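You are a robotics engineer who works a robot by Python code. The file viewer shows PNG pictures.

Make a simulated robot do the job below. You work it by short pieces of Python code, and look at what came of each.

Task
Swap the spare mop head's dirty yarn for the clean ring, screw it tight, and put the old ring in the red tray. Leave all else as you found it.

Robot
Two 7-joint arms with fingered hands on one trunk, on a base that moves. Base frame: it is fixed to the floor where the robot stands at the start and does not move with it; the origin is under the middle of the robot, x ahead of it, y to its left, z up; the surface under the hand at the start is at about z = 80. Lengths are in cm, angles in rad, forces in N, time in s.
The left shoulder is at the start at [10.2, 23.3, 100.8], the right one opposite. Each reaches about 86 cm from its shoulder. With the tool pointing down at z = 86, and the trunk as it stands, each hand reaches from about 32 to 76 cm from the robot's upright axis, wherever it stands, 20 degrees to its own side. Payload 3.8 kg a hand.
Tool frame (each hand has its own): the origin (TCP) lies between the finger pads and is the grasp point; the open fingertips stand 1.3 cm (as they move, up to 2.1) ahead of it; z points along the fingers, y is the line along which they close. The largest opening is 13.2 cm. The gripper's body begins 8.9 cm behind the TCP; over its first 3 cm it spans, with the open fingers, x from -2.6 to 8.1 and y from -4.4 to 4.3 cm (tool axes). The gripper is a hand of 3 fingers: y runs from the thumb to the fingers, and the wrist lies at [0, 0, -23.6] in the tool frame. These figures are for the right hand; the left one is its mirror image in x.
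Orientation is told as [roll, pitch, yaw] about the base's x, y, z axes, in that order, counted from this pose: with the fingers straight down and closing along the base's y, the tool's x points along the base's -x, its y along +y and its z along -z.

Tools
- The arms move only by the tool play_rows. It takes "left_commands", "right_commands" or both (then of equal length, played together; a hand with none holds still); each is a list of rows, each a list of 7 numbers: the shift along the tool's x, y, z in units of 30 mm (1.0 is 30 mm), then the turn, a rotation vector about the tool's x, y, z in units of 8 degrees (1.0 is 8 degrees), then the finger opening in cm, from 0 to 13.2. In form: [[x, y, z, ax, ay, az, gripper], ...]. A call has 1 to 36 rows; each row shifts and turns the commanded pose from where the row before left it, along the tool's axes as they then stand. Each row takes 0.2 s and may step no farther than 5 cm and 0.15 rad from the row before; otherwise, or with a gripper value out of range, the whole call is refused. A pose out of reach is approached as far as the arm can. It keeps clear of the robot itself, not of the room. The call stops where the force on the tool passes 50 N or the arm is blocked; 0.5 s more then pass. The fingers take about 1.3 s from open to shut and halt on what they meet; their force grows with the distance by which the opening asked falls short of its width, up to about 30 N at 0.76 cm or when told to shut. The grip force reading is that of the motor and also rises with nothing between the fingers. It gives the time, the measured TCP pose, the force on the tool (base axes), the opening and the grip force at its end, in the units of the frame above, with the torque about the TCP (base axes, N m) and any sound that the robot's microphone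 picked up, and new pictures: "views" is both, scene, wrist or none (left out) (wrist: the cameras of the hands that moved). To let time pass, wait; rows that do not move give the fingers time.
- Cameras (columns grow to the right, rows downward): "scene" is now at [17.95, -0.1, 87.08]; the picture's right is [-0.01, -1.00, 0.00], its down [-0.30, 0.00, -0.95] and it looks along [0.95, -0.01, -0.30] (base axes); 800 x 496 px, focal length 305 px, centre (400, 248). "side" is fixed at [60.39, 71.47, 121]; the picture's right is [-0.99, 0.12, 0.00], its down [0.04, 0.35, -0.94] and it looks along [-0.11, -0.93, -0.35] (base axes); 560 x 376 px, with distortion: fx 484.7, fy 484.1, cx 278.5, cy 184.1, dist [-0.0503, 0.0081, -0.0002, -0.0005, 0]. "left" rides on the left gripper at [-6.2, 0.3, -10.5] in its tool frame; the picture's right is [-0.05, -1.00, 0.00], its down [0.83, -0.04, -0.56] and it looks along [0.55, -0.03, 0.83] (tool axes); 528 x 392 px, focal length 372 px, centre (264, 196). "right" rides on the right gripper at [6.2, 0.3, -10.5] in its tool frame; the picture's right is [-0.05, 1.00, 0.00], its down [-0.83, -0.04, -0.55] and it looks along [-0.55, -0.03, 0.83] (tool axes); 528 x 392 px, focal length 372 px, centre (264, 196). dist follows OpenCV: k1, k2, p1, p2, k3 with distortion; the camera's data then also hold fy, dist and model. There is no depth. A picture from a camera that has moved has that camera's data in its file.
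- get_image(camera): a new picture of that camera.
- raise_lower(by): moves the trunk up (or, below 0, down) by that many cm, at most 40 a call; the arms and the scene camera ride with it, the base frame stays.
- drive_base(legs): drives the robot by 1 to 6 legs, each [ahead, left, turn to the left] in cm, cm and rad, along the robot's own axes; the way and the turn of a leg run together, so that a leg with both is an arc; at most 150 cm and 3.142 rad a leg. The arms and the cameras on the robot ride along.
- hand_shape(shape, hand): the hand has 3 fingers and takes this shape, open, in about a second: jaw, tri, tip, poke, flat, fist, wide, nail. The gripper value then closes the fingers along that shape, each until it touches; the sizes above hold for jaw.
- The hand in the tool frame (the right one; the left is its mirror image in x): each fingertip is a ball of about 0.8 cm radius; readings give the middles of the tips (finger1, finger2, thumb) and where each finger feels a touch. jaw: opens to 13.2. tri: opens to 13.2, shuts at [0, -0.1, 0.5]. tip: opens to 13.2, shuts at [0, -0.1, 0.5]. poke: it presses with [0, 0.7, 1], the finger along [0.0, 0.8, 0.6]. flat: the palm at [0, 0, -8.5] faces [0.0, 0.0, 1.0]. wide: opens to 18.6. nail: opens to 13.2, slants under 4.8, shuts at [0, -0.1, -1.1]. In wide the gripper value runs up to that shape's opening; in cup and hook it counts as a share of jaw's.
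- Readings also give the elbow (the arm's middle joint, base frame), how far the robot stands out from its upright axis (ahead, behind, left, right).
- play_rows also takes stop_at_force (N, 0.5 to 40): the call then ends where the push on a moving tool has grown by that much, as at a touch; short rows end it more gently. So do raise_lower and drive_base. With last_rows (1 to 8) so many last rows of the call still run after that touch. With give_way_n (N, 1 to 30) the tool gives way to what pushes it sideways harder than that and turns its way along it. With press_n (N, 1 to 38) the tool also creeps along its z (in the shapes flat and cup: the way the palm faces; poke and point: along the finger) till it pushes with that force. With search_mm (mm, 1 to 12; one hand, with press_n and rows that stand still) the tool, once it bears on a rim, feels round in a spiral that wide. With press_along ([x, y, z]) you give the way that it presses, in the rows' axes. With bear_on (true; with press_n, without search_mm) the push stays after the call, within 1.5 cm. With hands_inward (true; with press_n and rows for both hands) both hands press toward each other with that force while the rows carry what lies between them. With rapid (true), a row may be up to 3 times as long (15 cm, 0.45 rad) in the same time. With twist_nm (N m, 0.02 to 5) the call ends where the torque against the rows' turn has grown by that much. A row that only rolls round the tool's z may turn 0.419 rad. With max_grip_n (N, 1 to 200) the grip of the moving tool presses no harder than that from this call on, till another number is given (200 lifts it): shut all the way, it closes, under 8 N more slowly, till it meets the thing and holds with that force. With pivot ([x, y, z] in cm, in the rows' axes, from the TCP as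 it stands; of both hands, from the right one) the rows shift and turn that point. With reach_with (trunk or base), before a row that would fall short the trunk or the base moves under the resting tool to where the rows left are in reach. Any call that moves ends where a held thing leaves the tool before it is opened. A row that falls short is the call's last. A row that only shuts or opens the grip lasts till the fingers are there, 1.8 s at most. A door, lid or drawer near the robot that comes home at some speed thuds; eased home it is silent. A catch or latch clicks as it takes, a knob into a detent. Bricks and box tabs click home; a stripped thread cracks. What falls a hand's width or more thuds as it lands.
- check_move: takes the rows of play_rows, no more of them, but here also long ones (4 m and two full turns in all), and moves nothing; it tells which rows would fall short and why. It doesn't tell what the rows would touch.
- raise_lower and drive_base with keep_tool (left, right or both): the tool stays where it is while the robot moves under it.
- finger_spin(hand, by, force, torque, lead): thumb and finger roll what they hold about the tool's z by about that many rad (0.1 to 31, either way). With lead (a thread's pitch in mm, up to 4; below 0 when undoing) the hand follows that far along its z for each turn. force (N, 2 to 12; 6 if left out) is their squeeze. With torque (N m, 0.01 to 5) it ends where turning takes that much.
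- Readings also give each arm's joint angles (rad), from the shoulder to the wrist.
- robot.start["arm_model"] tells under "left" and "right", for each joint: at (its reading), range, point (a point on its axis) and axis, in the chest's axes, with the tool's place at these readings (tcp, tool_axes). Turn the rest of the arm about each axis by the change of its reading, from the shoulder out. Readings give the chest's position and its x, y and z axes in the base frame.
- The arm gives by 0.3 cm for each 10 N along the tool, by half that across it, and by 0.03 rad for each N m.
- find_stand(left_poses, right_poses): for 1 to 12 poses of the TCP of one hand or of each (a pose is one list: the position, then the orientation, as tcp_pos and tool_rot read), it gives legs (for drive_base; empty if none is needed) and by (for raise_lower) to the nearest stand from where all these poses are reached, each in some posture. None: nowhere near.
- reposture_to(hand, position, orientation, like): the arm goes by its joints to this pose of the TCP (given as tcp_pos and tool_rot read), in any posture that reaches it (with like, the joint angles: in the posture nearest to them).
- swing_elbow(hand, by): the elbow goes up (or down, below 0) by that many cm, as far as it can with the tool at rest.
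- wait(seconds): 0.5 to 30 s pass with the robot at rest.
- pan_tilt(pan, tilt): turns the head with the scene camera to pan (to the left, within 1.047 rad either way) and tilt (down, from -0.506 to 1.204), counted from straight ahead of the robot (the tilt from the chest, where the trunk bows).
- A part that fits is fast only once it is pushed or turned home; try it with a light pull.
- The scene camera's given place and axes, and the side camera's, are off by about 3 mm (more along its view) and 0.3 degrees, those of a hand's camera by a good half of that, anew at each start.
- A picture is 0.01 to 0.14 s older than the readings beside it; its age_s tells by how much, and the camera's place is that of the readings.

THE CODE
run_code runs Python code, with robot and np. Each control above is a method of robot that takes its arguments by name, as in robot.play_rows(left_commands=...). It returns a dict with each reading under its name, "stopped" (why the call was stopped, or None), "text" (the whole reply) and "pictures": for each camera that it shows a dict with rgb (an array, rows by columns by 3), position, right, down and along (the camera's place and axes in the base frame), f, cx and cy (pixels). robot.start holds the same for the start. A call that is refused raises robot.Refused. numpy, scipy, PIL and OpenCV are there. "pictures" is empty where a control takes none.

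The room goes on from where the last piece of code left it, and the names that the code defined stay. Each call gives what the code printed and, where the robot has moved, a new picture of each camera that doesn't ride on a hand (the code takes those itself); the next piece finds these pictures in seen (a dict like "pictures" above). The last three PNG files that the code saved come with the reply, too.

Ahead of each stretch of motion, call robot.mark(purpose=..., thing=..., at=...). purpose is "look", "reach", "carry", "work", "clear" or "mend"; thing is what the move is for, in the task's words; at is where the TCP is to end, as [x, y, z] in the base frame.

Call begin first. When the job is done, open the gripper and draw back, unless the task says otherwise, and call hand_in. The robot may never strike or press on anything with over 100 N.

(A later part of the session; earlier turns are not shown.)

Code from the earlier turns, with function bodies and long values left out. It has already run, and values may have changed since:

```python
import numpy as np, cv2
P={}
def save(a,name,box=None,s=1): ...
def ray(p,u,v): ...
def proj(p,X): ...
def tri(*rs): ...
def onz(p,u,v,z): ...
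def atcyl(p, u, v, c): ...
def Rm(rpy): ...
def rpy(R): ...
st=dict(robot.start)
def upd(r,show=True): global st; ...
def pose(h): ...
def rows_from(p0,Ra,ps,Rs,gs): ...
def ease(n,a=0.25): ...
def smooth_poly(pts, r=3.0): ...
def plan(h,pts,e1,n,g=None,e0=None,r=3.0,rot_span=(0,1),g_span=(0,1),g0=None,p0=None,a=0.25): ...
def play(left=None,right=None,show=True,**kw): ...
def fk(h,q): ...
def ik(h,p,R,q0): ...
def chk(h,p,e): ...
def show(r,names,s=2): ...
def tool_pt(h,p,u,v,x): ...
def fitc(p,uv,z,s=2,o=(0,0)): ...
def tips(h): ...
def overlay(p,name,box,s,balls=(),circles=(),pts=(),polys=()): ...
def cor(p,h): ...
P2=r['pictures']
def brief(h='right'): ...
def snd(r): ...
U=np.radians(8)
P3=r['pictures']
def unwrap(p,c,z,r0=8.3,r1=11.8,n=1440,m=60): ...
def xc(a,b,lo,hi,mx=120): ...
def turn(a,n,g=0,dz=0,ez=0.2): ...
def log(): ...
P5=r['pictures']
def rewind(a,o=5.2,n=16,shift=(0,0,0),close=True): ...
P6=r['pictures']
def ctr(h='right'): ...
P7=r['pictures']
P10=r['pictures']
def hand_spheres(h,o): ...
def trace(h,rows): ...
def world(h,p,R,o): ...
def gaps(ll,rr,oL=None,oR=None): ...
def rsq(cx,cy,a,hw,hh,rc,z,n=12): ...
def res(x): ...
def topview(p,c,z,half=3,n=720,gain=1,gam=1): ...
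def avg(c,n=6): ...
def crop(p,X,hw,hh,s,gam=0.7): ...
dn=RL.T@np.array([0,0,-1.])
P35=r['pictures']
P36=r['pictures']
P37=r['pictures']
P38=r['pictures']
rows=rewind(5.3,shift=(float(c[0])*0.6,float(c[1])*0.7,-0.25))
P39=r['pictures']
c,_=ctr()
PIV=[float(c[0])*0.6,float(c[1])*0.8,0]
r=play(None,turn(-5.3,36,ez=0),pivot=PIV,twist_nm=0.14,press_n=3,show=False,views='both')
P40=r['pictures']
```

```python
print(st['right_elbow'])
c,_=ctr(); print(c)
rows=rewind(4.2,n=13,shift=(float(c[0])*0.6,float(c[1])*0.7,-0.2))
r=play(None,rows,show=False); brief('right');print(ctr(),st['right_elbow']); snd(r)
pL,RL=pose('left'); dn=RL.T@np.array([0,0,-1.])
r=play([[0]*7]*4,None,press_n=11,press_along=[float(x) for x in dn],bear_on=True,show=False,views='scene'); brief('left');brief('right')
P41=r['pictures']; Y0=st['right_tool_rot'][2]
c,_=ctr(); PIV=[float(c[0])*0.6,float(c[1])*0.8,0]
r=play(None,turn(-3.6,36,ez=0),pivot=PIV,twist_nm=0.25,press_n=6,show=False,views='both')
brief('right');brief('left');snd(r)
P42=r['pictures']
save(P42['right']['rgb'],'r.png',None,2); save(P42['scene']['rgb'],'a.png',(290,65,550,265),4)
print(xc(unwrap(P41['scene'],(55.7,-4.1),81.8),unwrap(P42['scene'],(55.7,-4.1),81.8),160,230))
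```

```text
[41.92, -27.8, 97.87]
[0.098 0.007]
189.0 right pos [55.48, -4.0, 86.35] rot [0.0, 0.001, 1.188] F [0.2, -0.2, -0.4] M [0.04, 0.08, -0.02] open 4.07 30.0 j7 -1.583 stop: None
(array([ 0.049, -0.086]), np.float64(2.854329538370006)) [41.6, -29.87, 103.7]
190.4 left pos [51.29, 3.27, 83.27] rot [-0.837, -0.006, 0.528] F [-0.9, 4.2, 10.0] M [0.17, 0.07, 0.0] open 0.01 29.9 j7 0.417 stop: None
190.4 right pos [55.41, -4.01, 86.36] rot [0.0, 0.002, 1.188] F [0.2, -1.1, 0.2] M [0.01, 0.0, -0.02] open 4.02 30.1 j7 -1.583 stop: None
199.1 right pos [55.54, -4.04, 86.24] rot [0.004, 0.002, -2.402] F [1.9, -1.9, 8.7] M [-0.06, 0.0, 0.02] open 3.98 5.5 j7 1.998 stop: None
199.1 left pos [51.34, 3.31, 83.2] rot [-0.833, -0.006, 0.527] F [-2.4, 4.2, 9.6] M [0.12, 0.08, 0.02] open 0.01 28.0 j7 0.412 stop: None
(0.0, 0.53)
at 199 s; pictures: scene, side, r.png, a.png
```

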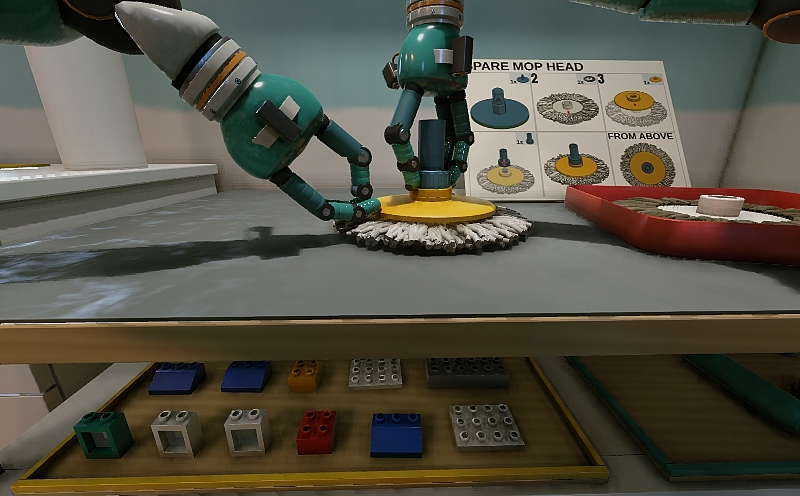

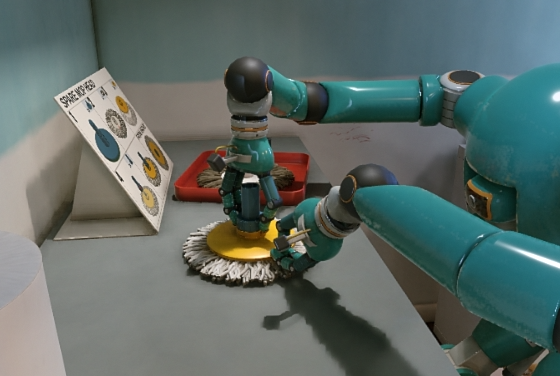

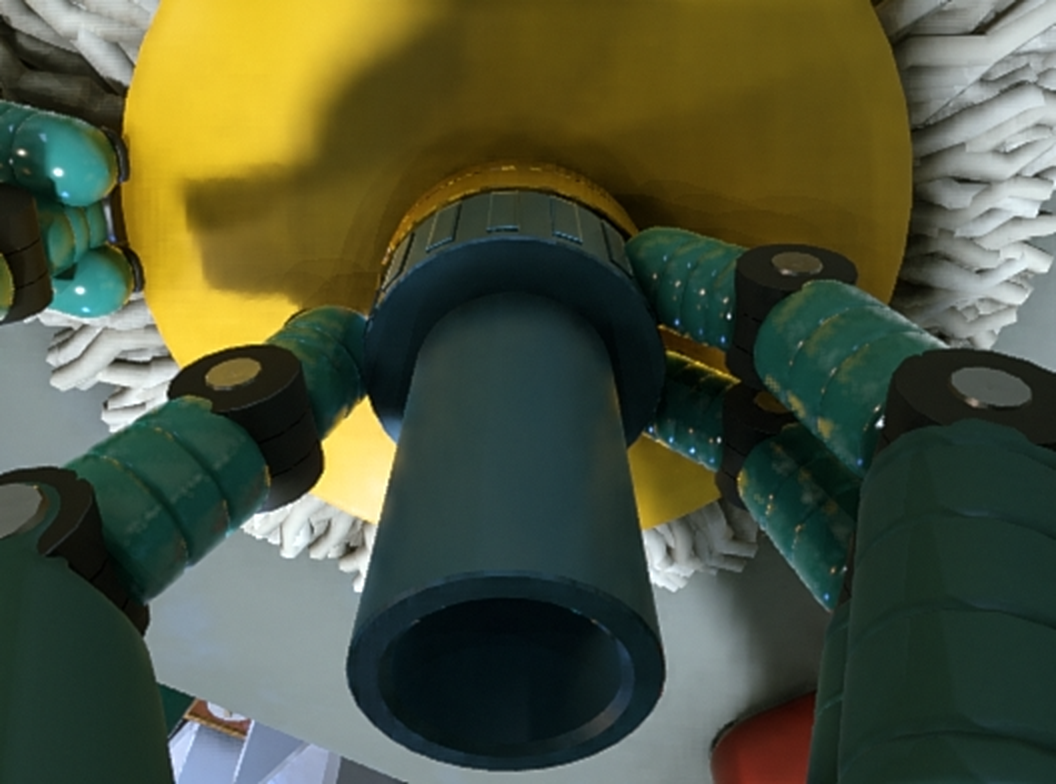

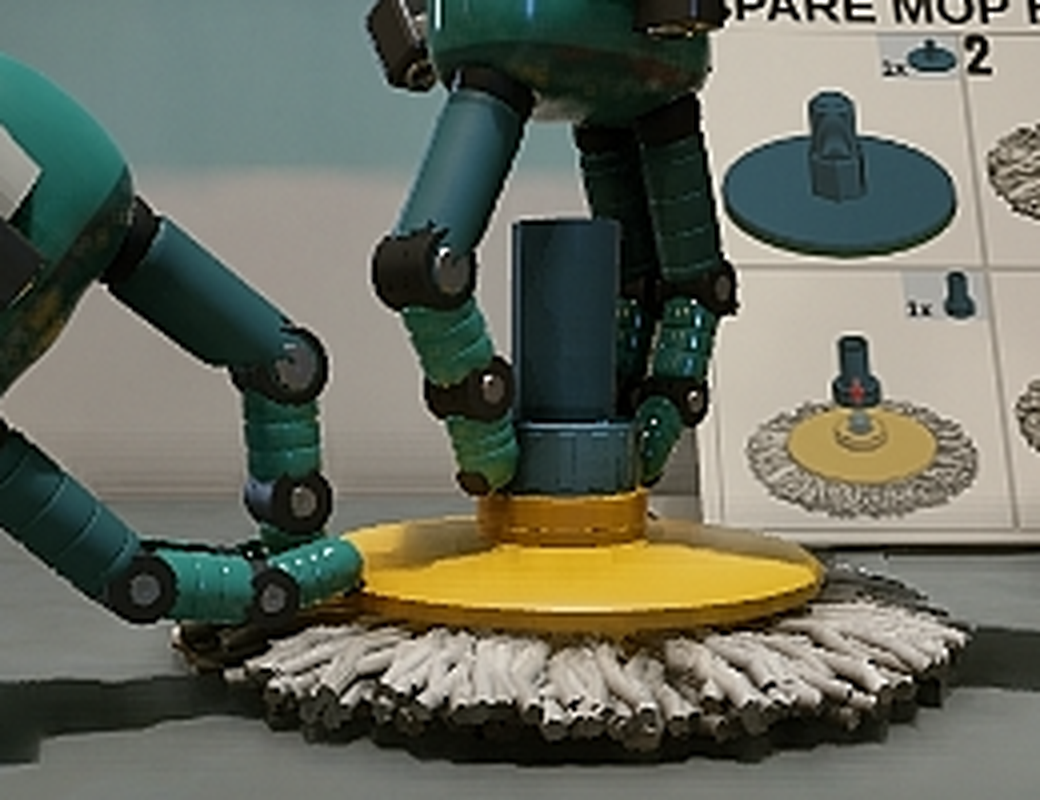

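```python
print(r['text'])
def edge_v(p,u0,u1,v0,v1,ch=0,sign=-1):
    a=p['rgb'][v0:v1,u0:u1,ch].astype(float).mean(1); d=sign*np.diff(a); k=int(np.argmax(d)); lo=max(k-1,0); w=np.clip(d[lo:k+2],0,None)
    return v0+1+(np.arange(lo,lo+len(w))*w).sum()/w.sum()
def ztop(p,c,zg):
    # front edge of the tube top (camera is below it)
    dv=(np.array(p['position'][:2])-c); dv/=np.linalg.norm(dv); q=c+1.53*dv
    u,v=proj(p,[*q,zg])[0]; ve=edge_v(p,int(u-5),int(u+5),int(v-7),int(v+7))
    return atcyl(p,u,ve,q)[0][2]
def zhub(p,c):
    dv=(np.array(p['position'][:2])-c); dv/=np.linalg.norm(dv); q=c+2.55*dv
    u,v=proj(p,[*q,83.5])[0]; ve=edge_v(p,int(u-5),int(u+5),int(v-4),int(v+4),1,1)
    return atcyl(p,u,ve,q)[0][2]
for n,p,c in [('start',P['scene'],(55.5,-3.5)),('P2',P2['scene'],(55.5,-3.5)),('P3',P3['scene'],(55.6,-3.45)),('P5',P5['scene'],(55.5,-3.55)),('P6',P6['scene'],(55.5,-3.65)),('P7',P7['scene'],(55.6,-3.7)),('P10',P10['scene'],(55.6,-3.8)),('P35',P35['scene'],(55.7,-3.7)),('P36',P36['scene'],(55.7,-3.7)),('P37',P37['scene'],(55.7,-3.9)),('P38',P38['scene'],(55.7,-4.0)),('P39',P39['scene'],(55.7,-4.0)),('P40',P40['scene'],(55.7,-4.0)),('P41',P41['scene'],(55.7,-4.1)),('P42',P42['scene'],(55.7,-4.2))]:
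    c=np.array(c); a,b=ztop(p,c,92.8),zhub(p,c); print(n,round(a,2),round(b,2),round(a-b,2),p['position'])
```

```text
time: 199.1
left_tcp_pos: [51.34, 3.31, 83.2]
left_tool_rot: [-0.833, -0.006, 0.527]
left_force: [-2.4, 4.2, 9.6]
left_still pressing with: 11
left_moment: [0.12, 0.08, 0.02]
left_opening: 0.01
left_grasp_force: 28.0
left_shape: jaw
left_fingertips: [[-1.24, -0.33, 0.11], [1.3, -0.41, 0.17], [-0.03, 0.22, 0.15]]
left_touch: [[-1.1, 1.9, -0.41], [1.05, 1.85, -0.36], [-0.01, 0.78, 0.55]]
left_joint angles: [1.637, 1.253, -1.07, 2.206, -1.96, 0.778, 0.412]
left_elbow: [32.29, 46.44, 99.5]
right_tcp_pos: [55.54, -4.04, 86.24]
right_tool_rot: [0.004, 0.002, -2.402]
right_force: [1.9, -1.9, 8.7]
right_moment: [-0.06, 0.0, 0.02]
right_opening: 3.98
right_grasp_force: 5.5
right_shape: jaw
right_fingertips: [[1.18, 2.54, 0.56], [-1.24, 2.65, 0.5], [-0.06, -3.04, 0.38]]
right_joint angles: [1.957, 0.689, -0.946, 1.459, 1.461, -1.878, 1.998]
right_elbow: [41.51, -29.3, 100.97]
right joints allow a turn about the tool's z of: [0.873, -4.887]
trunk travel left (down, up): [-31.7, 16.4]
robot x, y, heading: [-0.06, 0.3, -0.002]
stands out: [63.0, 28.6, 52.9, 36.4]
chest position: [5.1, -0.01, 102.0]
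chest axes: [[0.8553, 0.0, -0.5181], [-0.0001, 1.0, -0.0002], [0.5181, 0.0002, 0.8553]]
head pan, tilt: [-0.01, 0.309]
start 92.26 83.93 8.33 [17.95 -0.1  87.08]
P2 92.3 83.41 8.89 [17.98 -0.1  87.32]
P3 92.45 83.52 8.93 [17.93 -0.09 87.33]
P5 92.6 83.52 9.08 [17.94 -0.11 87.33]
P6 92.59 83.54 9.05 [17.94 -0.1  87.1 ]
P7 92.88 83.41 9.47 [17.93 -0.1  87.11]
P10 93.11 83.49 9.62 [17.98 -0.09 87.65]
P35 92.7 83.4 9.3 [18.09 -0.11 88.69]
P36 93.0 83.4 9.6 [18.07 -0.1  88.69]
P37 92.99 83.42 9.57 [18.08 -0.09 88.49]
P38 92.71 83.43 9.28 [18.05 -0.09 88.49]
P39 92.75 83.45 9.3 [18.1  -0.1  88.74]
P40 92.46 83.44 9.01 [18.08 -0.09 88.74]
P41 93.34 83.52 9.82 [18.08 -0.08 89.01]
P42 92.31 83.42 8.9 [18.01 -0.08 89.02]
at 199 s; pictures: none, as the robot has not moved
```

```python
r=play(None,[[0]*7]*2,max_grip_n=200,show=False); brief('right'); print(r.get('right_touch'))
r=play(None,turn(-0.7,10,ez=0),pivot=PIV,twist_nm=0.3,press_n=6,show=False,views='both')
brief('right');brief('left');snd(r); print(r.get('right_touch'))
P43=r['pictures']
save(P43['right']['rgb'],'r.png',None,2); save(P43['scene']['rgb'],'a.png',(290,65,550,265),4)
c=np.array([55.7,-4.2]); print(ztop(P43['scene'],c,92.4),zhub(P43['scene'],c))
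print(xc(unwrap(P42['scene'],(55.7,-4.2),81.8),unwrap(P43['scene'],(55.7,-4.2),81.8),160,230))
```

```text
200.1 right pos [55.68, -4.15, 86.09] rot [0.013, 0.001, -2.407] F [0.0, -0.9, 4.6] M [-0.27, -0.21, 0.03] open 3.7 30.0 j7 2.004 stop: None
[[0.68, 2.31, 1.29], [-0.83, 2.4, 1.27], [0.02, -2.31, 0.21]]
201.6 right pos [55.5, -4.03, 86.57] rot [0.005, 0.006, -2.509] F [1.4, -0.9, 7.6] M [-0.04, -0.02, 0.04] open 3.9 30.0 j7 2.11 stop: stopped in row 3 (right hand): the torque grew by the amount asked; the commanded pose is now the measured one
201.6 left pos [51.33, 3.19, 83.29] rot [-0.836, -0.007, 0.526] F [-0.6, 2.4, 10.0] M [0.12, 0.02, -0.01] open 0.01 5.1 j7 0.417 stop: stopped in row 3 (right hand): the torque grew by the amount asked; the commanded pose is now the measured one
None
92.33694207795652 83.40870591758483
(-1.25, 0.84)
at 202 s; pictures: scene, side, r.png, a.png
```

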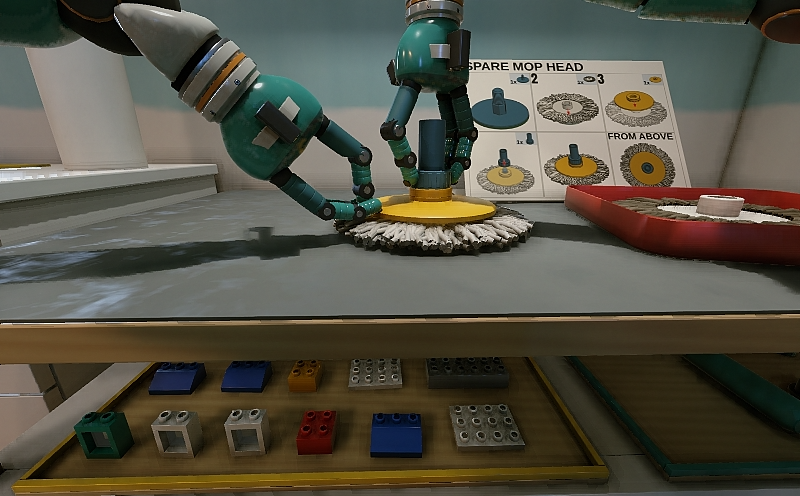

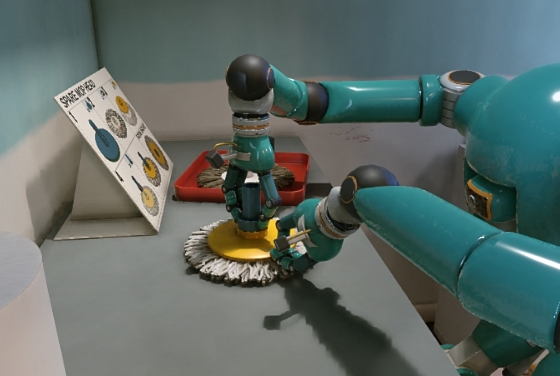

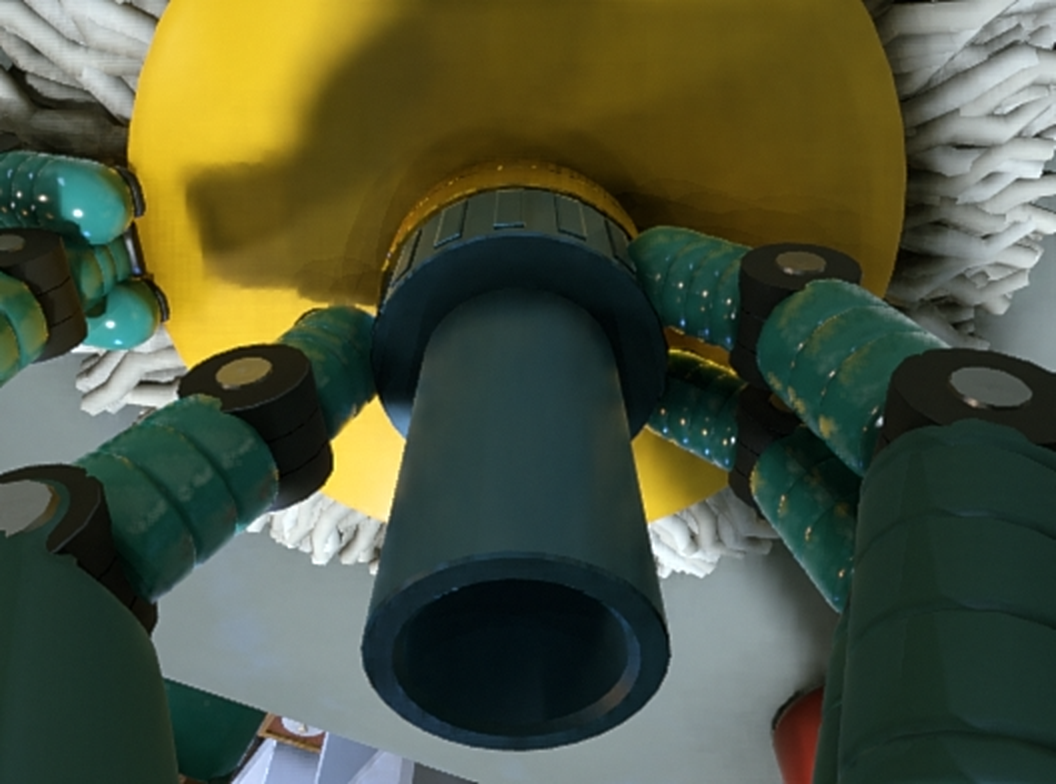

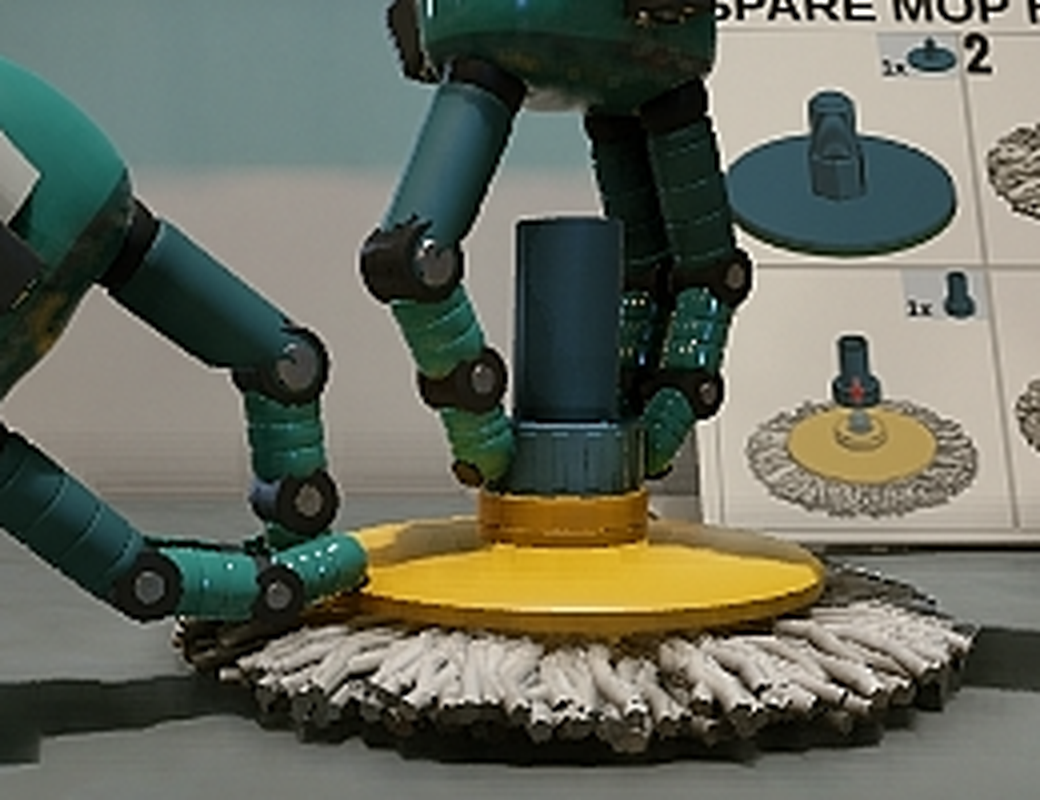

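```python
print(st['right_fingertips'],ctr())
c,_=ctr(); PIV=[float(c[0])*0.6,float(c[1])*0.8,0]
for i in range(5):
    r=play(None,[[0,0,0,0,0,0.025/U,0]]*2,pivot=PIV,twist_nm=0.6,show=False,views='both')
    brief('right');brief('left');snd(r); print(r.get('right_touch'))
    print('ring',xc(unwrap(P43['scene'],(55.7,-4.2),81.8),unwrap(r['pictures']['scene'],(55.7,-4.2),81.8),160,230))
    if st['right_moment'][2]>0.45 or r['stopped']: break
P44=r['pictures']
save(P44['right']['rgb'],'r.png',None,2); save(P44['scene']['rgb'],'a.png',(290,65,550,265),4)
```

```text
[[1.25, 2.68, 0.61], [-1.19, 2.89, 0.58], [0.04, -2.92, 0.41]] (array([-0.204,  0.063]), np.float64(2.9934734308113558))
202.5 right pos [55.47, -4.08, 86.52] rot [0.012, 0.001, -2.548] F [1.8, -3.0, 5.8] M [-0.07, -0.04, 0.15] open 4.06 29.7 j7 2.157 stop: None
202.5 left pos [51.35, 3.23, 83.29] rot [-0.84, -0.006, 0.524] F [-2.0, 3.3, 11.1] M [0.0, 0.04, -0.04] open 0.01 5.3 j7 0.41 stop: None
None
ring (-0.5, 0.84)
203.4 right pos [55.53, -4.18, 86.52] rot [0.008, 0.003, -2.595] F [0.4, -5.3, 5.2] M [-0.11, -0.04, 0.18] open 4.06 29.8 j7 2.206 stop: None
203.4 left pos [51.38, 3.41, 83.17] rot [-0.84, -0.008, 0.527] F [-0.8, 4.3, 11.0] M [-0.01, 0.03, -0.04] open 0.01 4.8 j7 0.412 stop: None
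None
ring (-1.0, 0.87)
204.1 right pos [55.5, -4.17, 86.47] rot [0.01, 0.004, -2.639] F [-0.4, -5.7, 6.3] M [-0.09, -0.02, 0.34] open 4.07 30.4 j7 2.25 stop: None
204.1 left pos [51.39, 3.44, 83.16] rot [-0.84, -0.01, 0.527] F [0.1, 6.3, 11.7] M [-0.02, 0.02, -0.03] open 0.01 5.1 j7 0.41 stop: None
None
ring (-1.5, 0.78)
204.9 right pos [55.49, -4.07, 86.4] rot [0.005, 0.0, -2.695] F [-2.4, -3.8, 2.8] M [-0.11, -0.06, 0.41] open 4.07 30.4 j7 2.299 stop: None
204.9 left pos [51.42, 3.46, 83.16] rot [-0.84, -0.01, 0.527] F [-0.2, 5.2, 11.6] M [-0.05, 0.01, -0.07] open 0.01 4.8 j7 0.41 stop: None
None
ring (-1.75, 0.75)
205.5 right pos [55.49, -4.09, 86.37] rot [0.005, -0.003, -2.736] F [-2.8, -4.3, 3.4] M [-0.08, -0.07, 0.42] open 4.06 30.5 j7 2.342 stop: None
205.5 left pos [51.42, 3.34, 82.97] rot [-0.84, -0.01, 0.527] F [0.8, 5.0, 10.2] M [-0.04, -0.01, -0.05] open 0.01 5.2 j7 0.408 stop: None
None
ring (-2.25, 0.69)
at 205 s; pictures: scene, side, r.png, a.png
```

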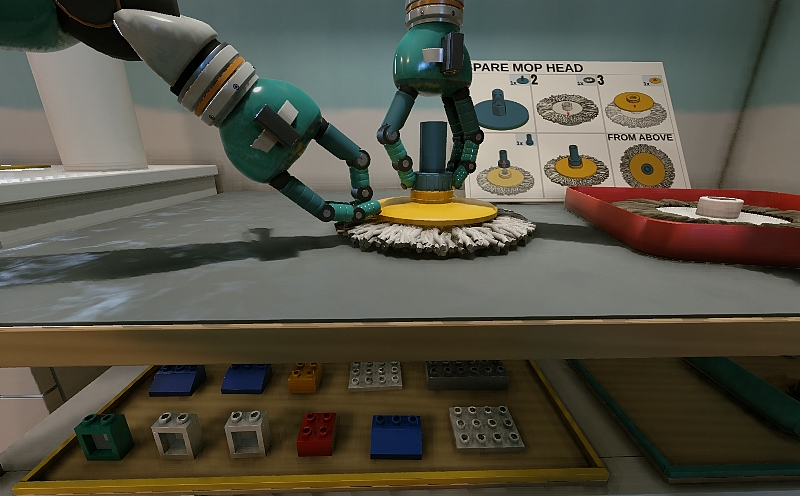

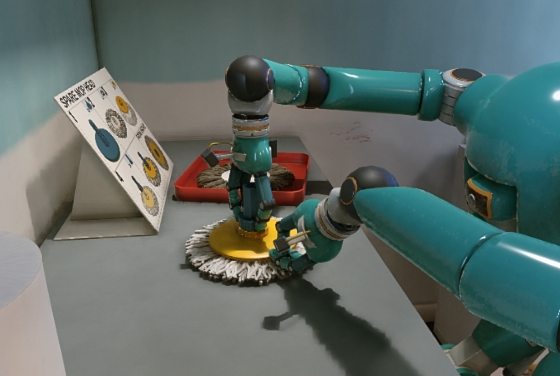

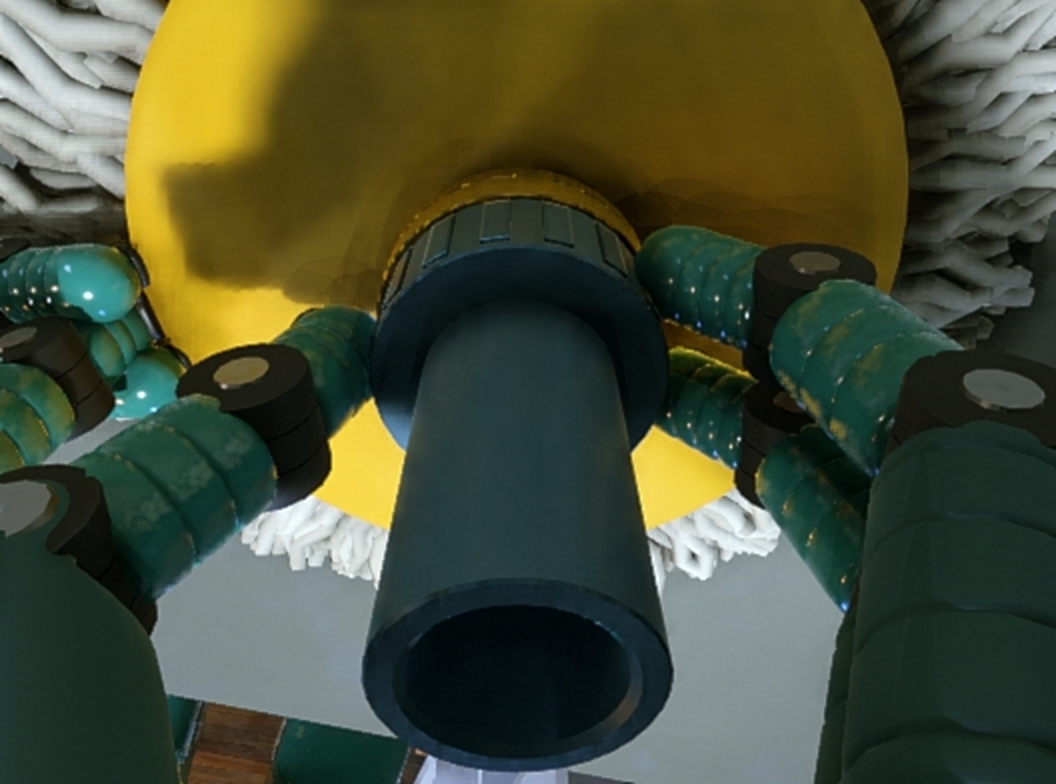

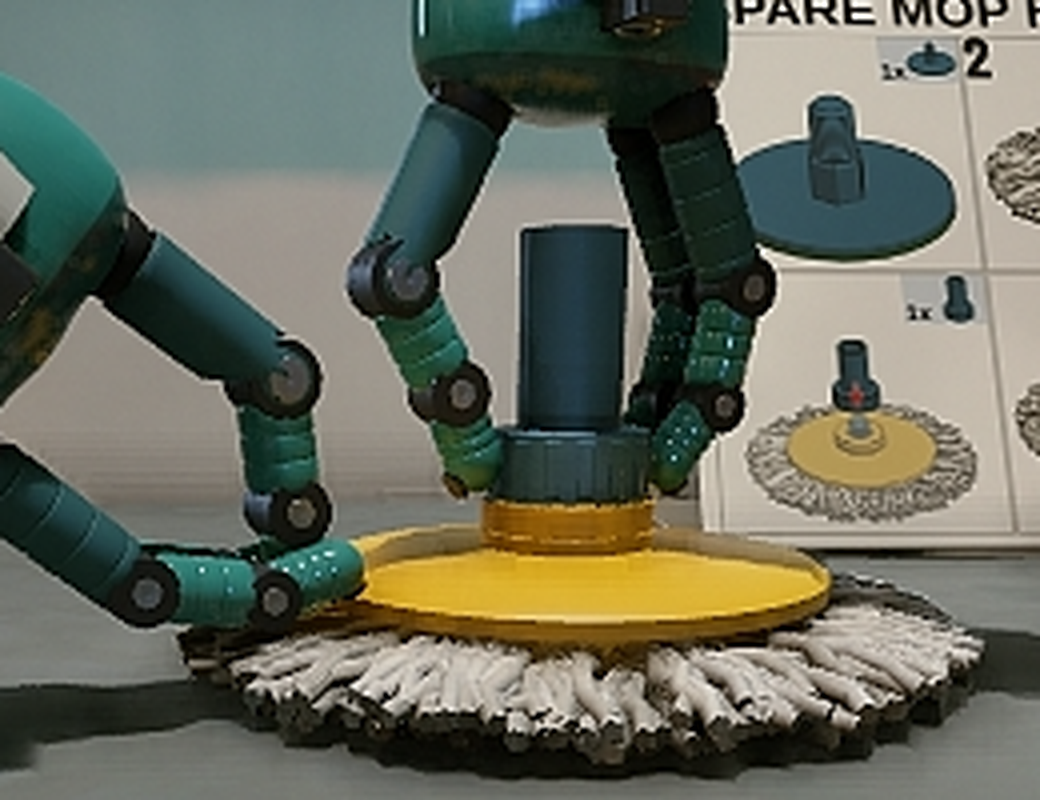

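```python
def ribs(p):
    # unwrap the nut's side as seen by the right camera, tool frame
    t,R=pose('right'); return p['rgb'][92:128,200:330]
RB=[ribs(P43['right']),ribs(P44['right'])]
for i in range(4):
    r=play(None,[[0,0,0,0,0,0.025/U,0]]*2,pivot=PIV,twist_nm=0.35,show=False,views='both')
    brief('right');brief('left');snd(r); print(r.get('right_touch'))
    print('ring',xc(unwrap(P44['scene'],(55.6,-4.35),81.8),unwrap(r['pictures']['scene'],(55.6,-4.35),81.8),160,230))
    RB.append(ribs(r['pictures']['right']))
    if st['right_moment'][2]>0.58 or r['stopped']: break
P45=r['pictures']
save((255*(np.vstack(RB)/255.)**0.6).astype(np.uint8),'r.png',None,5); save(P45['scene']['rgb'],'a.png',(290,65,550,265),4)
print(r['text'])
```

```text
206.1 right pos [55.47, -4.12, 86.35] rot [0.006, 0.001, -2.781] F [-3.6, -4.2, 4.2] M [-0.12, -0.06, 0.49] open 4.06 30.2 j7 2.389 stop: None
206.1 left pos [51.46, 3.36, 82.97] rot [-0.838, -0.011, 0.526] F [1.1, 4.9, 10.4] M [-0.02, 0.01, -0.09] open 0.01 5.3 j7 0.408 stop: None
None
ring (-0.5, 0.91)
206.7 right pos [55.32, -4.09, 86.34] rot [0.007, 0.0, -2.832] F [-2.5, -3.5, 2.8] M [-0.09, -0.01, 0.4] open 4.05 29.8 j7 2.44 stop: None
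206.7 left pos [51.47, 3.36, 82.97] rot [-0.838, -0.011, 0.526] F [2.1, 5.8, 9.7] M [-0.01, -0.04, -0.07] open 0.01 4.9 j7 0.408 stop: None
None
ring (-1.0, 0.83)
207.5 right pos [55.5, -4.25, 86.32] rot [0.007, 0.004, -2.897] F [1.9, -1.6, 3.8] M [-0.08, 0.01, -0.01] open 4.05 30.5 j7 2.503 stop: None
207.5 left pos [51.45, 3.33, 82.96] rot [-0.839, -0.007, 0.527] F [1.2, 4.2, 10.1] M [-0.07, 0.03, 0.02] open 0.01 5.5 j7 0.412 stop: None
None
ring (-1.0, 0.76)
208.2 right pos [55.67, -4.2, 86.31] rot [0.006, 0.01, -2.955] F [4.8, -2.6, 4.1] M [-0.12, -0.02, -0.05] open 3.98 30.3 j7 2.56 stop: None
208.2 left pos [51.39, 3.31, 82.95] rot [-0.839, -0.005, 0.527] F [-0.4, 3.9, 9.8] M [-0.07, -0.02, -0.12] open 0.01 5.1 j7 0.41 stop: None
None
ring (-0.5, 0.8)
time: 208.2
left_tcp_pos: [51.39, 3.31, 82.95]
left_tool_rot: [-0.839, -0.005, 0.527]
left_force: [-0.4, 3.9, 9.8]
left_still pressing with: 11
left_moment: [-0.07, -0.02, -0.12]
left_opening: 0.01
left_grasp_force: 5.1
left_shape: jaw
left_fingertips: [[-1.22, -0.53, 0.16], [1.32, -0.71, 0.23], [0.11, 0.08, 0.17]]
left_touch: [[-1.12, 1.73, -0.31], -, [0.06, 0.44, 0.81]]
left_joint angles: [1.621, 1.257, -1.072, 2.206, -1.972, 0.763, 0.41]
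left_elbow: [31.99, 46.67, 99.39]
right_tcp_pos: [55.67, -4.2, 86.31]
right_tool_rot: [0.006, 0.01, -2.955]
right_force: [4.8, -2.6, 4.1]
right_moment: [-0.12, -0.02, -0.05]
right_opening: 3.98
right_grasp_force: 30.3
right_shape: jaw
right_fingertips: [[1.09, 2.54, 0.49], [-1.14, 2.97, 0.63], [0.04, -2.92, 0.41]]
right_joint angles: [2.046, 0.747, -1.114, 1.47, 1.573, -1.763, 2.56]
right_elbow: [41.8, -30.09, 104.38]
right joints allow a turn about the tool's z of: [0.349, -5.411]
trunk travel left (down, up): [-32.0, 16.2]
robot x, y, heading: [-0.06, 0.3, -0.002]
stands out: [64.3, 28.5, 53.0, 36.9]
chest position: [5.15, 0.09, 102.14]
chest axes: [[0.8562, -0.0001, -0.5167], [0.0, 1.0, -0.0002], [0.5167, 0.0002, 0.8562]]
head pan, tilt: [-0.01, 0.309]
at 208 s; pictures: scene, side, r.png, a.png
```

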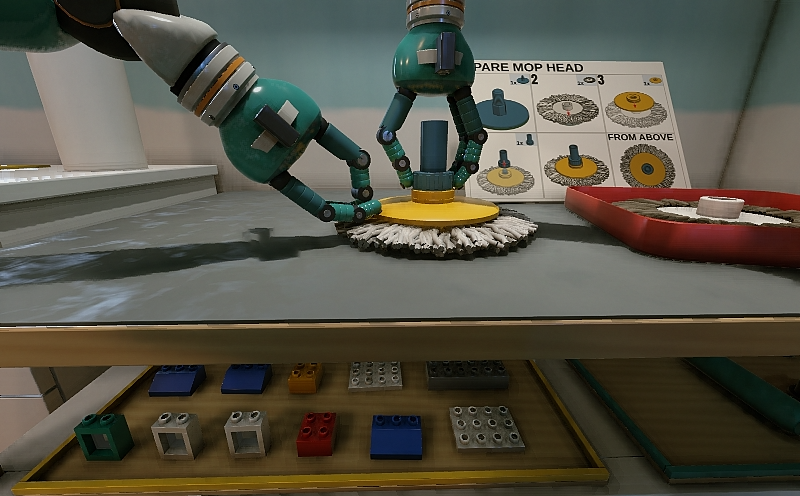

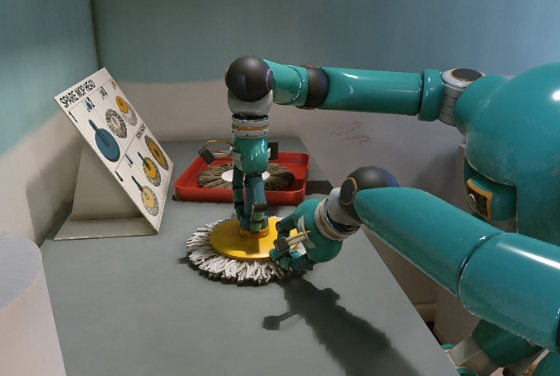

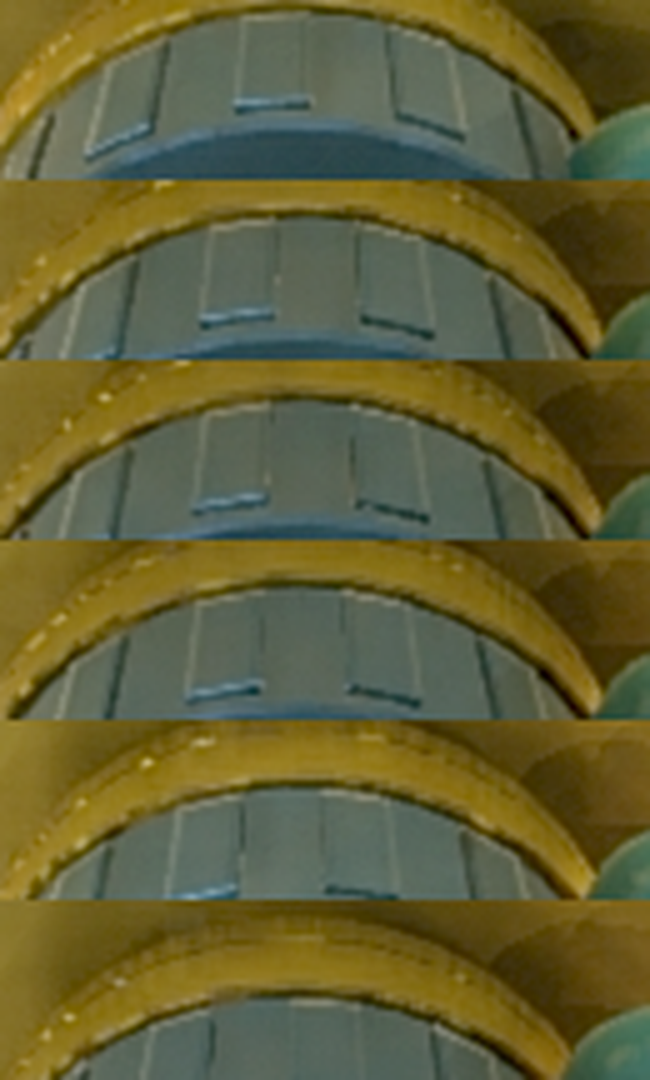

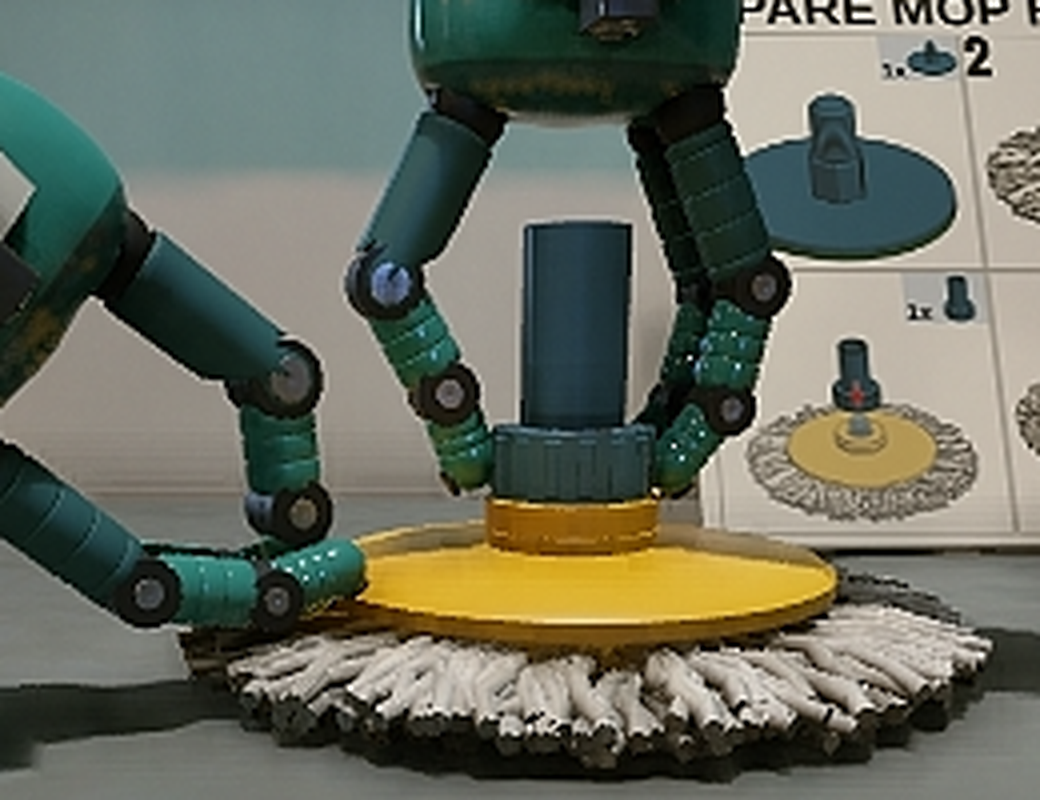

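```python
print({k:v for k,v in st.items() if not k.startswith(('left_','right_')) and k not in('text','arm_model')})
print([k for k in st if k.startswith(('left_','right_'))])
def nutwrap(p,c,z0=85.1,z1=86.7,rad=2.38,n=1440,m=70):
    th=np.linspace(0,2*np.pi,n,endpoint=False); zz=np.linspace(z1,z0,m); T,Z=np.meshgrid(th,zz)
    X=np.c_[c[0]+rad*np.cos(T).ravel(),c[1]+rad*np.sin(T).ravel(),Z.ravel()]
    uv=proj(p,X).reshape(m,n,2).astype(np.float32)-0.5
    return cv2.remap(p['rgb'],uv[...,0],uv[...,1],cv2.INTER_CUBIC)
out=[]
for Pq,pts in ((P42,[(363,355),(665,362),(514,237),(398,437),(627,443)]),(P43,[(371,350),(666,355),(518,233),(405,432),(633,437)]),(P44,[(371,362),(669,365),(520,244),(405,447),(634,450)])):
    pr=cor(Pq['right'],'right'); f=fitc(pr,pts,86.85); print(f); out.append(nutwrap(pr,f[0])[:,:400])
save(P45['right']['rgb'],'r.png',None,2)
save((255*(np.vstack(out)/255.)**0.6).astype(np.uint8),'a.png',None,3)
```

```text
{'stopped': None, 'time': 208.2, 'trunk travel left (down, up)': [-32.0, 16.2], 'robot x, y, heading': [-0.06, 0.3, -0.002], 'stands out': [64.3, 28.5, 53.0, 36.9], 'chest position': [5.15, 0.09, 102.14], 'chest axes': [[0.8562, -0.0001, -0.5167], [0.0, 1.0, -0.0002], [0.5167, 0.0002, 0.8562]], 'head pan, tilt': [-0.01, 0.309], 'pictures': {'scene': {'position': array([17.95, -0.1 , 87.08]), 'right': array([-0.011, -1.   ,  0.   ]), 'down': array([-0.304,  0.003, -0.953]), 'along': array([ 0.953, -0.01 , -0.304]), 'f': 305.0, 'cx': 400.0, 'cy': 248.0, 'age_s': 0.027, 'rgb': array([[[ 98, 109, 108],
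        [ 96, 108, 106],
        [ 96, 108, 105],
        ...,
        [ 60,  74,  67],
        [ 60,  75,  68],
        [ 60,  74,  69]],

       [[ 98, 110, 108],
        [ 96, 108, 107],
        [ 96, 109, 107],
        ...,
        [ 60,  75,  68],
        [ 60,  75,  68],
        [ 61,  75,  69]],

       [[ 97, 109, 107],
        [ 95, 107, 106],
        [ 94, 107, 105],
        ...,
        [ 59,  74,  67],
        [ 60,  74,  68],
        [ 61,  76,  70]],

       ...,

       [[146, 131, 126],
        [145, 130, 125],
        [143, 129, 123],
        ...,
        [ 31,  22,   7],
        [ 32,  22,   8],
        [ 31,  21,   7]],

       [[147, 131, 126],
        [144, 129, 124],
        [145, 131, 125],
        ...,
        [ 32,  22,   8],
        [ 32,  22,   7],
        [ 32,  22,   8]],

       [[145, 130, 125],
        [145, 130, 125],
        [145, 130, 125],
        ...,
        [ 32,  21,   8],
        [ 31,  21,   7],
        [ 32,  20,   7]]], shape=(496, 800, 3), dtype=uint8)}, 'right': {'position': array([ 32.98, -19.33, 108.31]), 'right': array([ 0.051,  0.999, -0.   ]), 'down': array([ 0.83 , -0.043,  0.556]), 'along': array([ 0.555, -0.029, -0.831]), 'f': 372.2, 'cx': 264.0, 'cy': 196.0, 'age_s': 0.044, 'rgb': array([[[ 80,  89,  86],
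        [ 79,  88,  86],
        [ 79,  89,  86],
        ...,
        [109, 121, 122],
        [110, 122, 123],
        [109, 122, 122]],

       [[ 77,  86,  83],
        [ 77,  86,  83],
        [ 77,  86,  82],
        ...,
        [111, 122, 122],
        [111, 123, 123],
        [112, 124, 124]],

       [[ 75,  84,  80],
        [ 75,  84,  79],
        [ 76,  85,  81],
        ...,
        [112, 123, 124],
        [111, 122, 123],
        [111, 121, 123]],

       ...,

       [[ 16,  38,  34],
        [ 16,  38,  35],
        [ 15,  36,  34],
        ...,
        [ 21,  49,  49],
        [ 20,  48,  48],
        [ 19,  47,  47]],

       [[ 14,  37,  34],
        [ 15,  37,  34],
        [ 16,  37,  35],
        ...,
        [ 22,  50,  50],
        [ 22,  51,  51],
        [ 22,  51,  51]],

       [[ 16,  40,  36],
        [ 15,  38,  35],
        [ 16,  38,  36],
        ...,
        [ 24,  53,  54],
        [ 24,  52,  53],
        [ 23,  51,  52]]], shape=(392, 528, 3), dtype=uint8)}, 'left': {'position': array([ 60.44,  24.68, 109.61]), 'right': array([ 0.052, -0.999,  0.001]), 'down': array([-0.83 , -0.042,  0.557]), 'along': array([-0.556, -0.03 , -0.831]), 'f': 372.2, 'cx': 264.0, 'cy': 196.0, 'age_s': 0.044, 'rgb': array([[[ 98,  96,  87],
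        [ 96,  96,  85],
        [ 96,  96,  85],
        ...,
        [100,  87,  61],
        [103,  90,  64],
        [105,  93,  67]],

       [[ 97,  96,  86],
        [ 98,  98,  87],
        [ 95,  95,  84],
        ...,
        [ 97,  84,  58],
        [ 96,  82,  57],
        [ 94,  82,  57]],

       [[ 97,  96,  85],
        [ 96,  96,  85],
        [ 96,  97,  85],
        ...,
        [ 91,  78,  53],
        [ 89,  75,  50],
        [ 89,  76,  51]],

       ...,

       [[  8,  15,   9],
        [ 10,  17,  10],
        [ 10,  17,  10],
        ...,
        [ 25,  44,  38],
        [ 26,  45,  38],
        [ 25,  45,  37]],

       [[  9,  12,   6],
        [ 10,  14,   8],
        [ 11,  15,   8],
        ...,
        [ 25,  44,  37],
        [ 23,  43,  36],
        [ 24,  43,  36]],

       [[ 12,  12,   6],
        [ 12,  13,   7],
        [ 13,  14,   8],
        ...,
        [ 25,  46,  37],
        [ 24,  45,  37],
        [ 25,  45,  37]]], shape=(392, 528, 3), dtype=uint8)}, 'side': {'position': array([ 60.39,  71.47, 121.  ]), 'right': array([-0.993,  0.122,  0.   ]), 'down': array([ 0.043,  0.349, -0.936]), 'along': array([-0.114, -0.929, -0.352]), 'f': 484.7, 'cx': 278.5, 'cy': 184.1, 'fy': 484.1, 'dist': array([-0.05 ,  0.008, -0.   , -0.001,  0.   ]), 'model': 'radial', 'age_s': 0.083, 'rgb': array([[[ 74, 100, 100],
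        [ 74, 100,  99],
        [ 73,  98,  98],
        ...,
        [110, 147, 169],
        [111, 147, 170],
        [112, 147, 172]],

       [[ 74,  98, 100],
        [ 75,  99, 100],
        [ 74,  99,  99],
        ...,
        [108, 146, 168],
        [110, 147, 169],
        [111, 148, 171]],

       [[ 75,  99, 101],
        [ 75,  99, 100],
        [ 75,  99, 100],
        ...,
        [109, 146, 168],
        [110, 147, 169],
        [112, 149, 171]],

       ...,

       [[179, 164, 157],
        [178, 164, 156],
        [177, 163, 155],
        ...,
        [ 24,  72,  67],
        [ 24,  73,  69],
        [ 23,  72,  67]],

       [[179, 165, 157],
        [178, 164, 156],
        [178, 164, 156],
        ...,
        [ 24,  72,  68],
        [ 23,  71,  67],
        [ 24,  72,  68]],

       [[177, 164, 156],
        [177, 163, 155],
        [178, 165, 157],
        ...,
        [ 24,  72,  68],
        [ 22,  71,  67],
        [ 25,  73,  70]]], shape=(376, 560, 3), dtype=uint8)}}, "left joints allow a turn about the tool's z of": [4.538, -3.491], "right joints allow a turn about the tool's z of": [0.349, -5.411], 'stopped in row 4 (right hand)': "the force on the tool changed by as much as was asked; the commanded pose now lies on the row's line, as far along as the tool got", 'stopped in row 6 (right hand)': "the force on the tool changed by as much as was asked; the commanded pose now lies on the row's line, as far along as the tool got", 'stopped in row 6 (left hand)': "the force on the tool changed by as much as was asked; the commanded pose now lies on the row's line, as far along as the tool got", 'stopped in row 7 (right hand)': "the force on the tool changed by as much as was asked; the commanded pose now lies on the row's line, as far along as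 the tool got", 'stopped in row 18 (left hand)': "the force on the tool changed by as much as was asked; the commanded pose now lies on the row's line, as far along as the tool got", 'stopped in row 13 (left hand)': "the force on the tool changed by as much as was asked; the commanded pose now lies on the row's line, as far along as the tool got", 'stopped in row 3 (right hand)': 'the torque grew by the amount asked; the commanded pose is now the measured one'}
['left_tcp_pos', 'left_tool_rot', 'left_force', 'left_moment', 'left_opening', 'left_grasp_force', 'left_shape', 'left_fingertips', 'left_joint angles', 'left_elbow', 'right_tcp_pos', 'right_tool_rot', 'right_force', 'right_moment', 'right_opening', 'right_grasp_force', 'right_shape', 'right_fingertips', 'right_joint angles', 'right_elbow', 'right_touch', 'left_mean force', 'left_still pressing with', 'left_touch', 'right_mean force']
(array([55.517, -4.175]), np.float64(2.348), np.float64(0.044))
(array([55.431, -4.346]), np.float64(2.382), np.float64(0.038))
(array([55.067, -4.408]), np.float64(2.399), np.float64(0.014))
at 208 s; pictures: r.png, a.png
```

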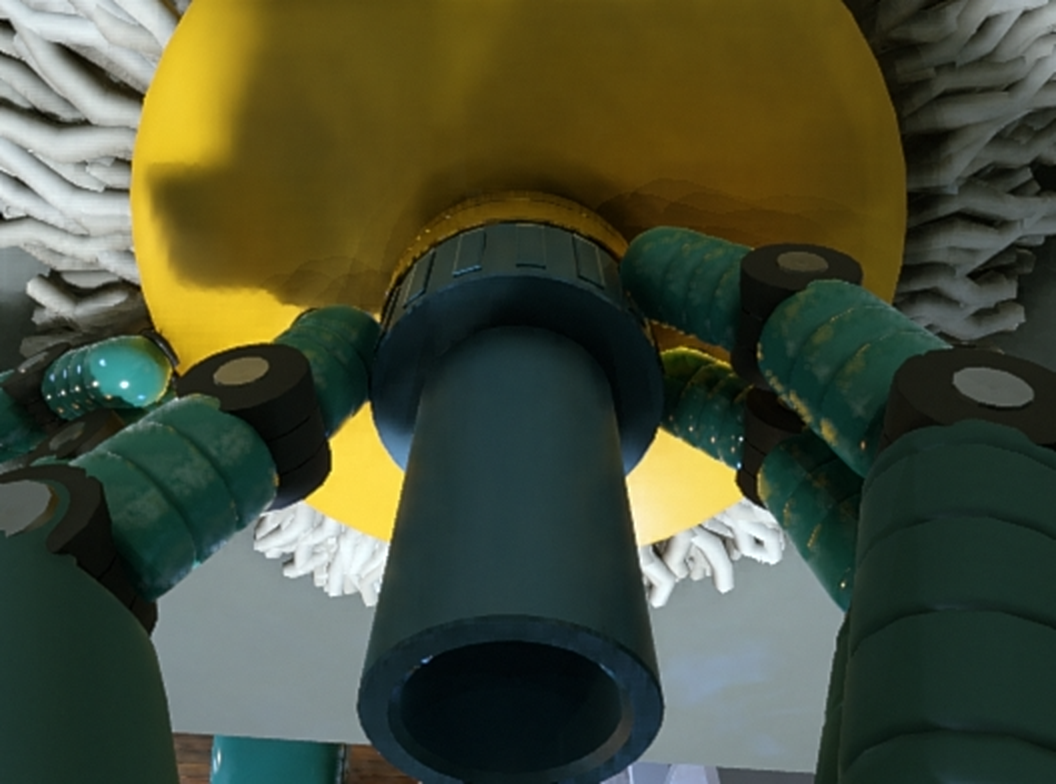

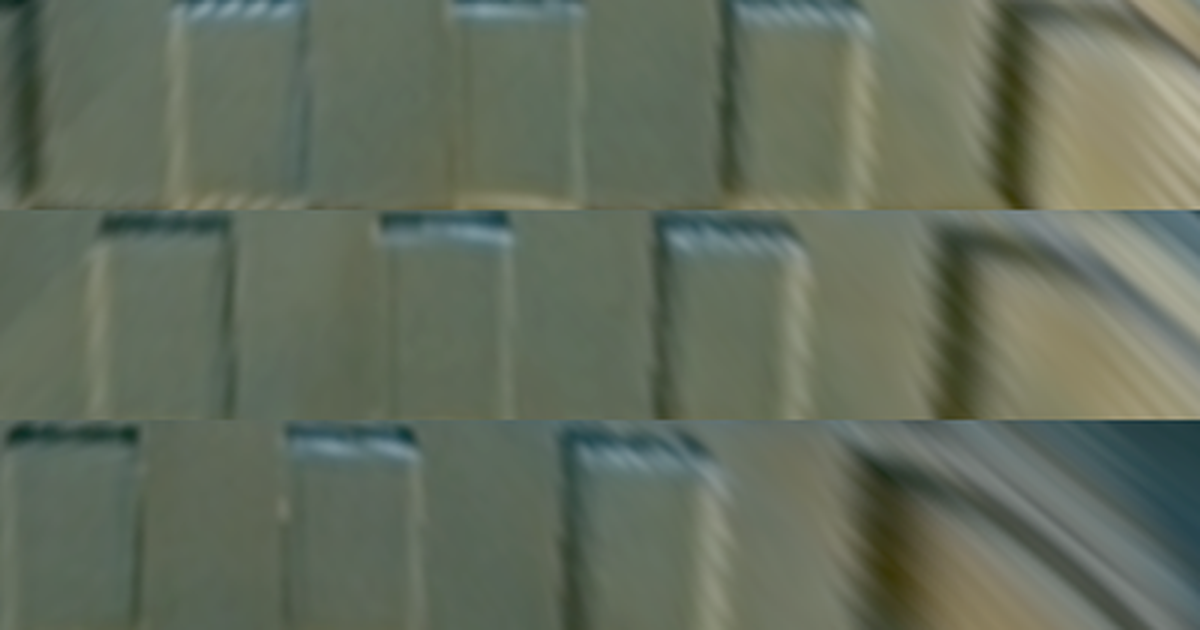

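```python
pr=cor(P45['right'],'right'); f=fitc(pr,[(370,398),(663,402),(515,277),(404,472),(626,476)],86.85); print(f)
out.append(nutwrap(pr,f[0])[:,:400])
save((255*(np.vstack(out)/255.)**0.6).astype(np.uint8),'a.png',None,3)
pR,RR=pose('right'); print(RR.T@np.r_[f[0]-pR[:2],0])
SA4=avg('scene',4); c=np.array([55.4,-4.45]); print(ztop(SA4,c,92.4),zhub(SA4,c),ztop(P44['scene'],c,92.4),zhub(P44['scene'],c))
```

```text
(array([54.79 , -4.373]), np.float64(2.393), np.float64(0.017))
[-0.897  0.007 -0.009]
92.36703019901209 83.40319889667572 92.3120144338973 83.41691849058127
at 208 s; pictures: a.png
```

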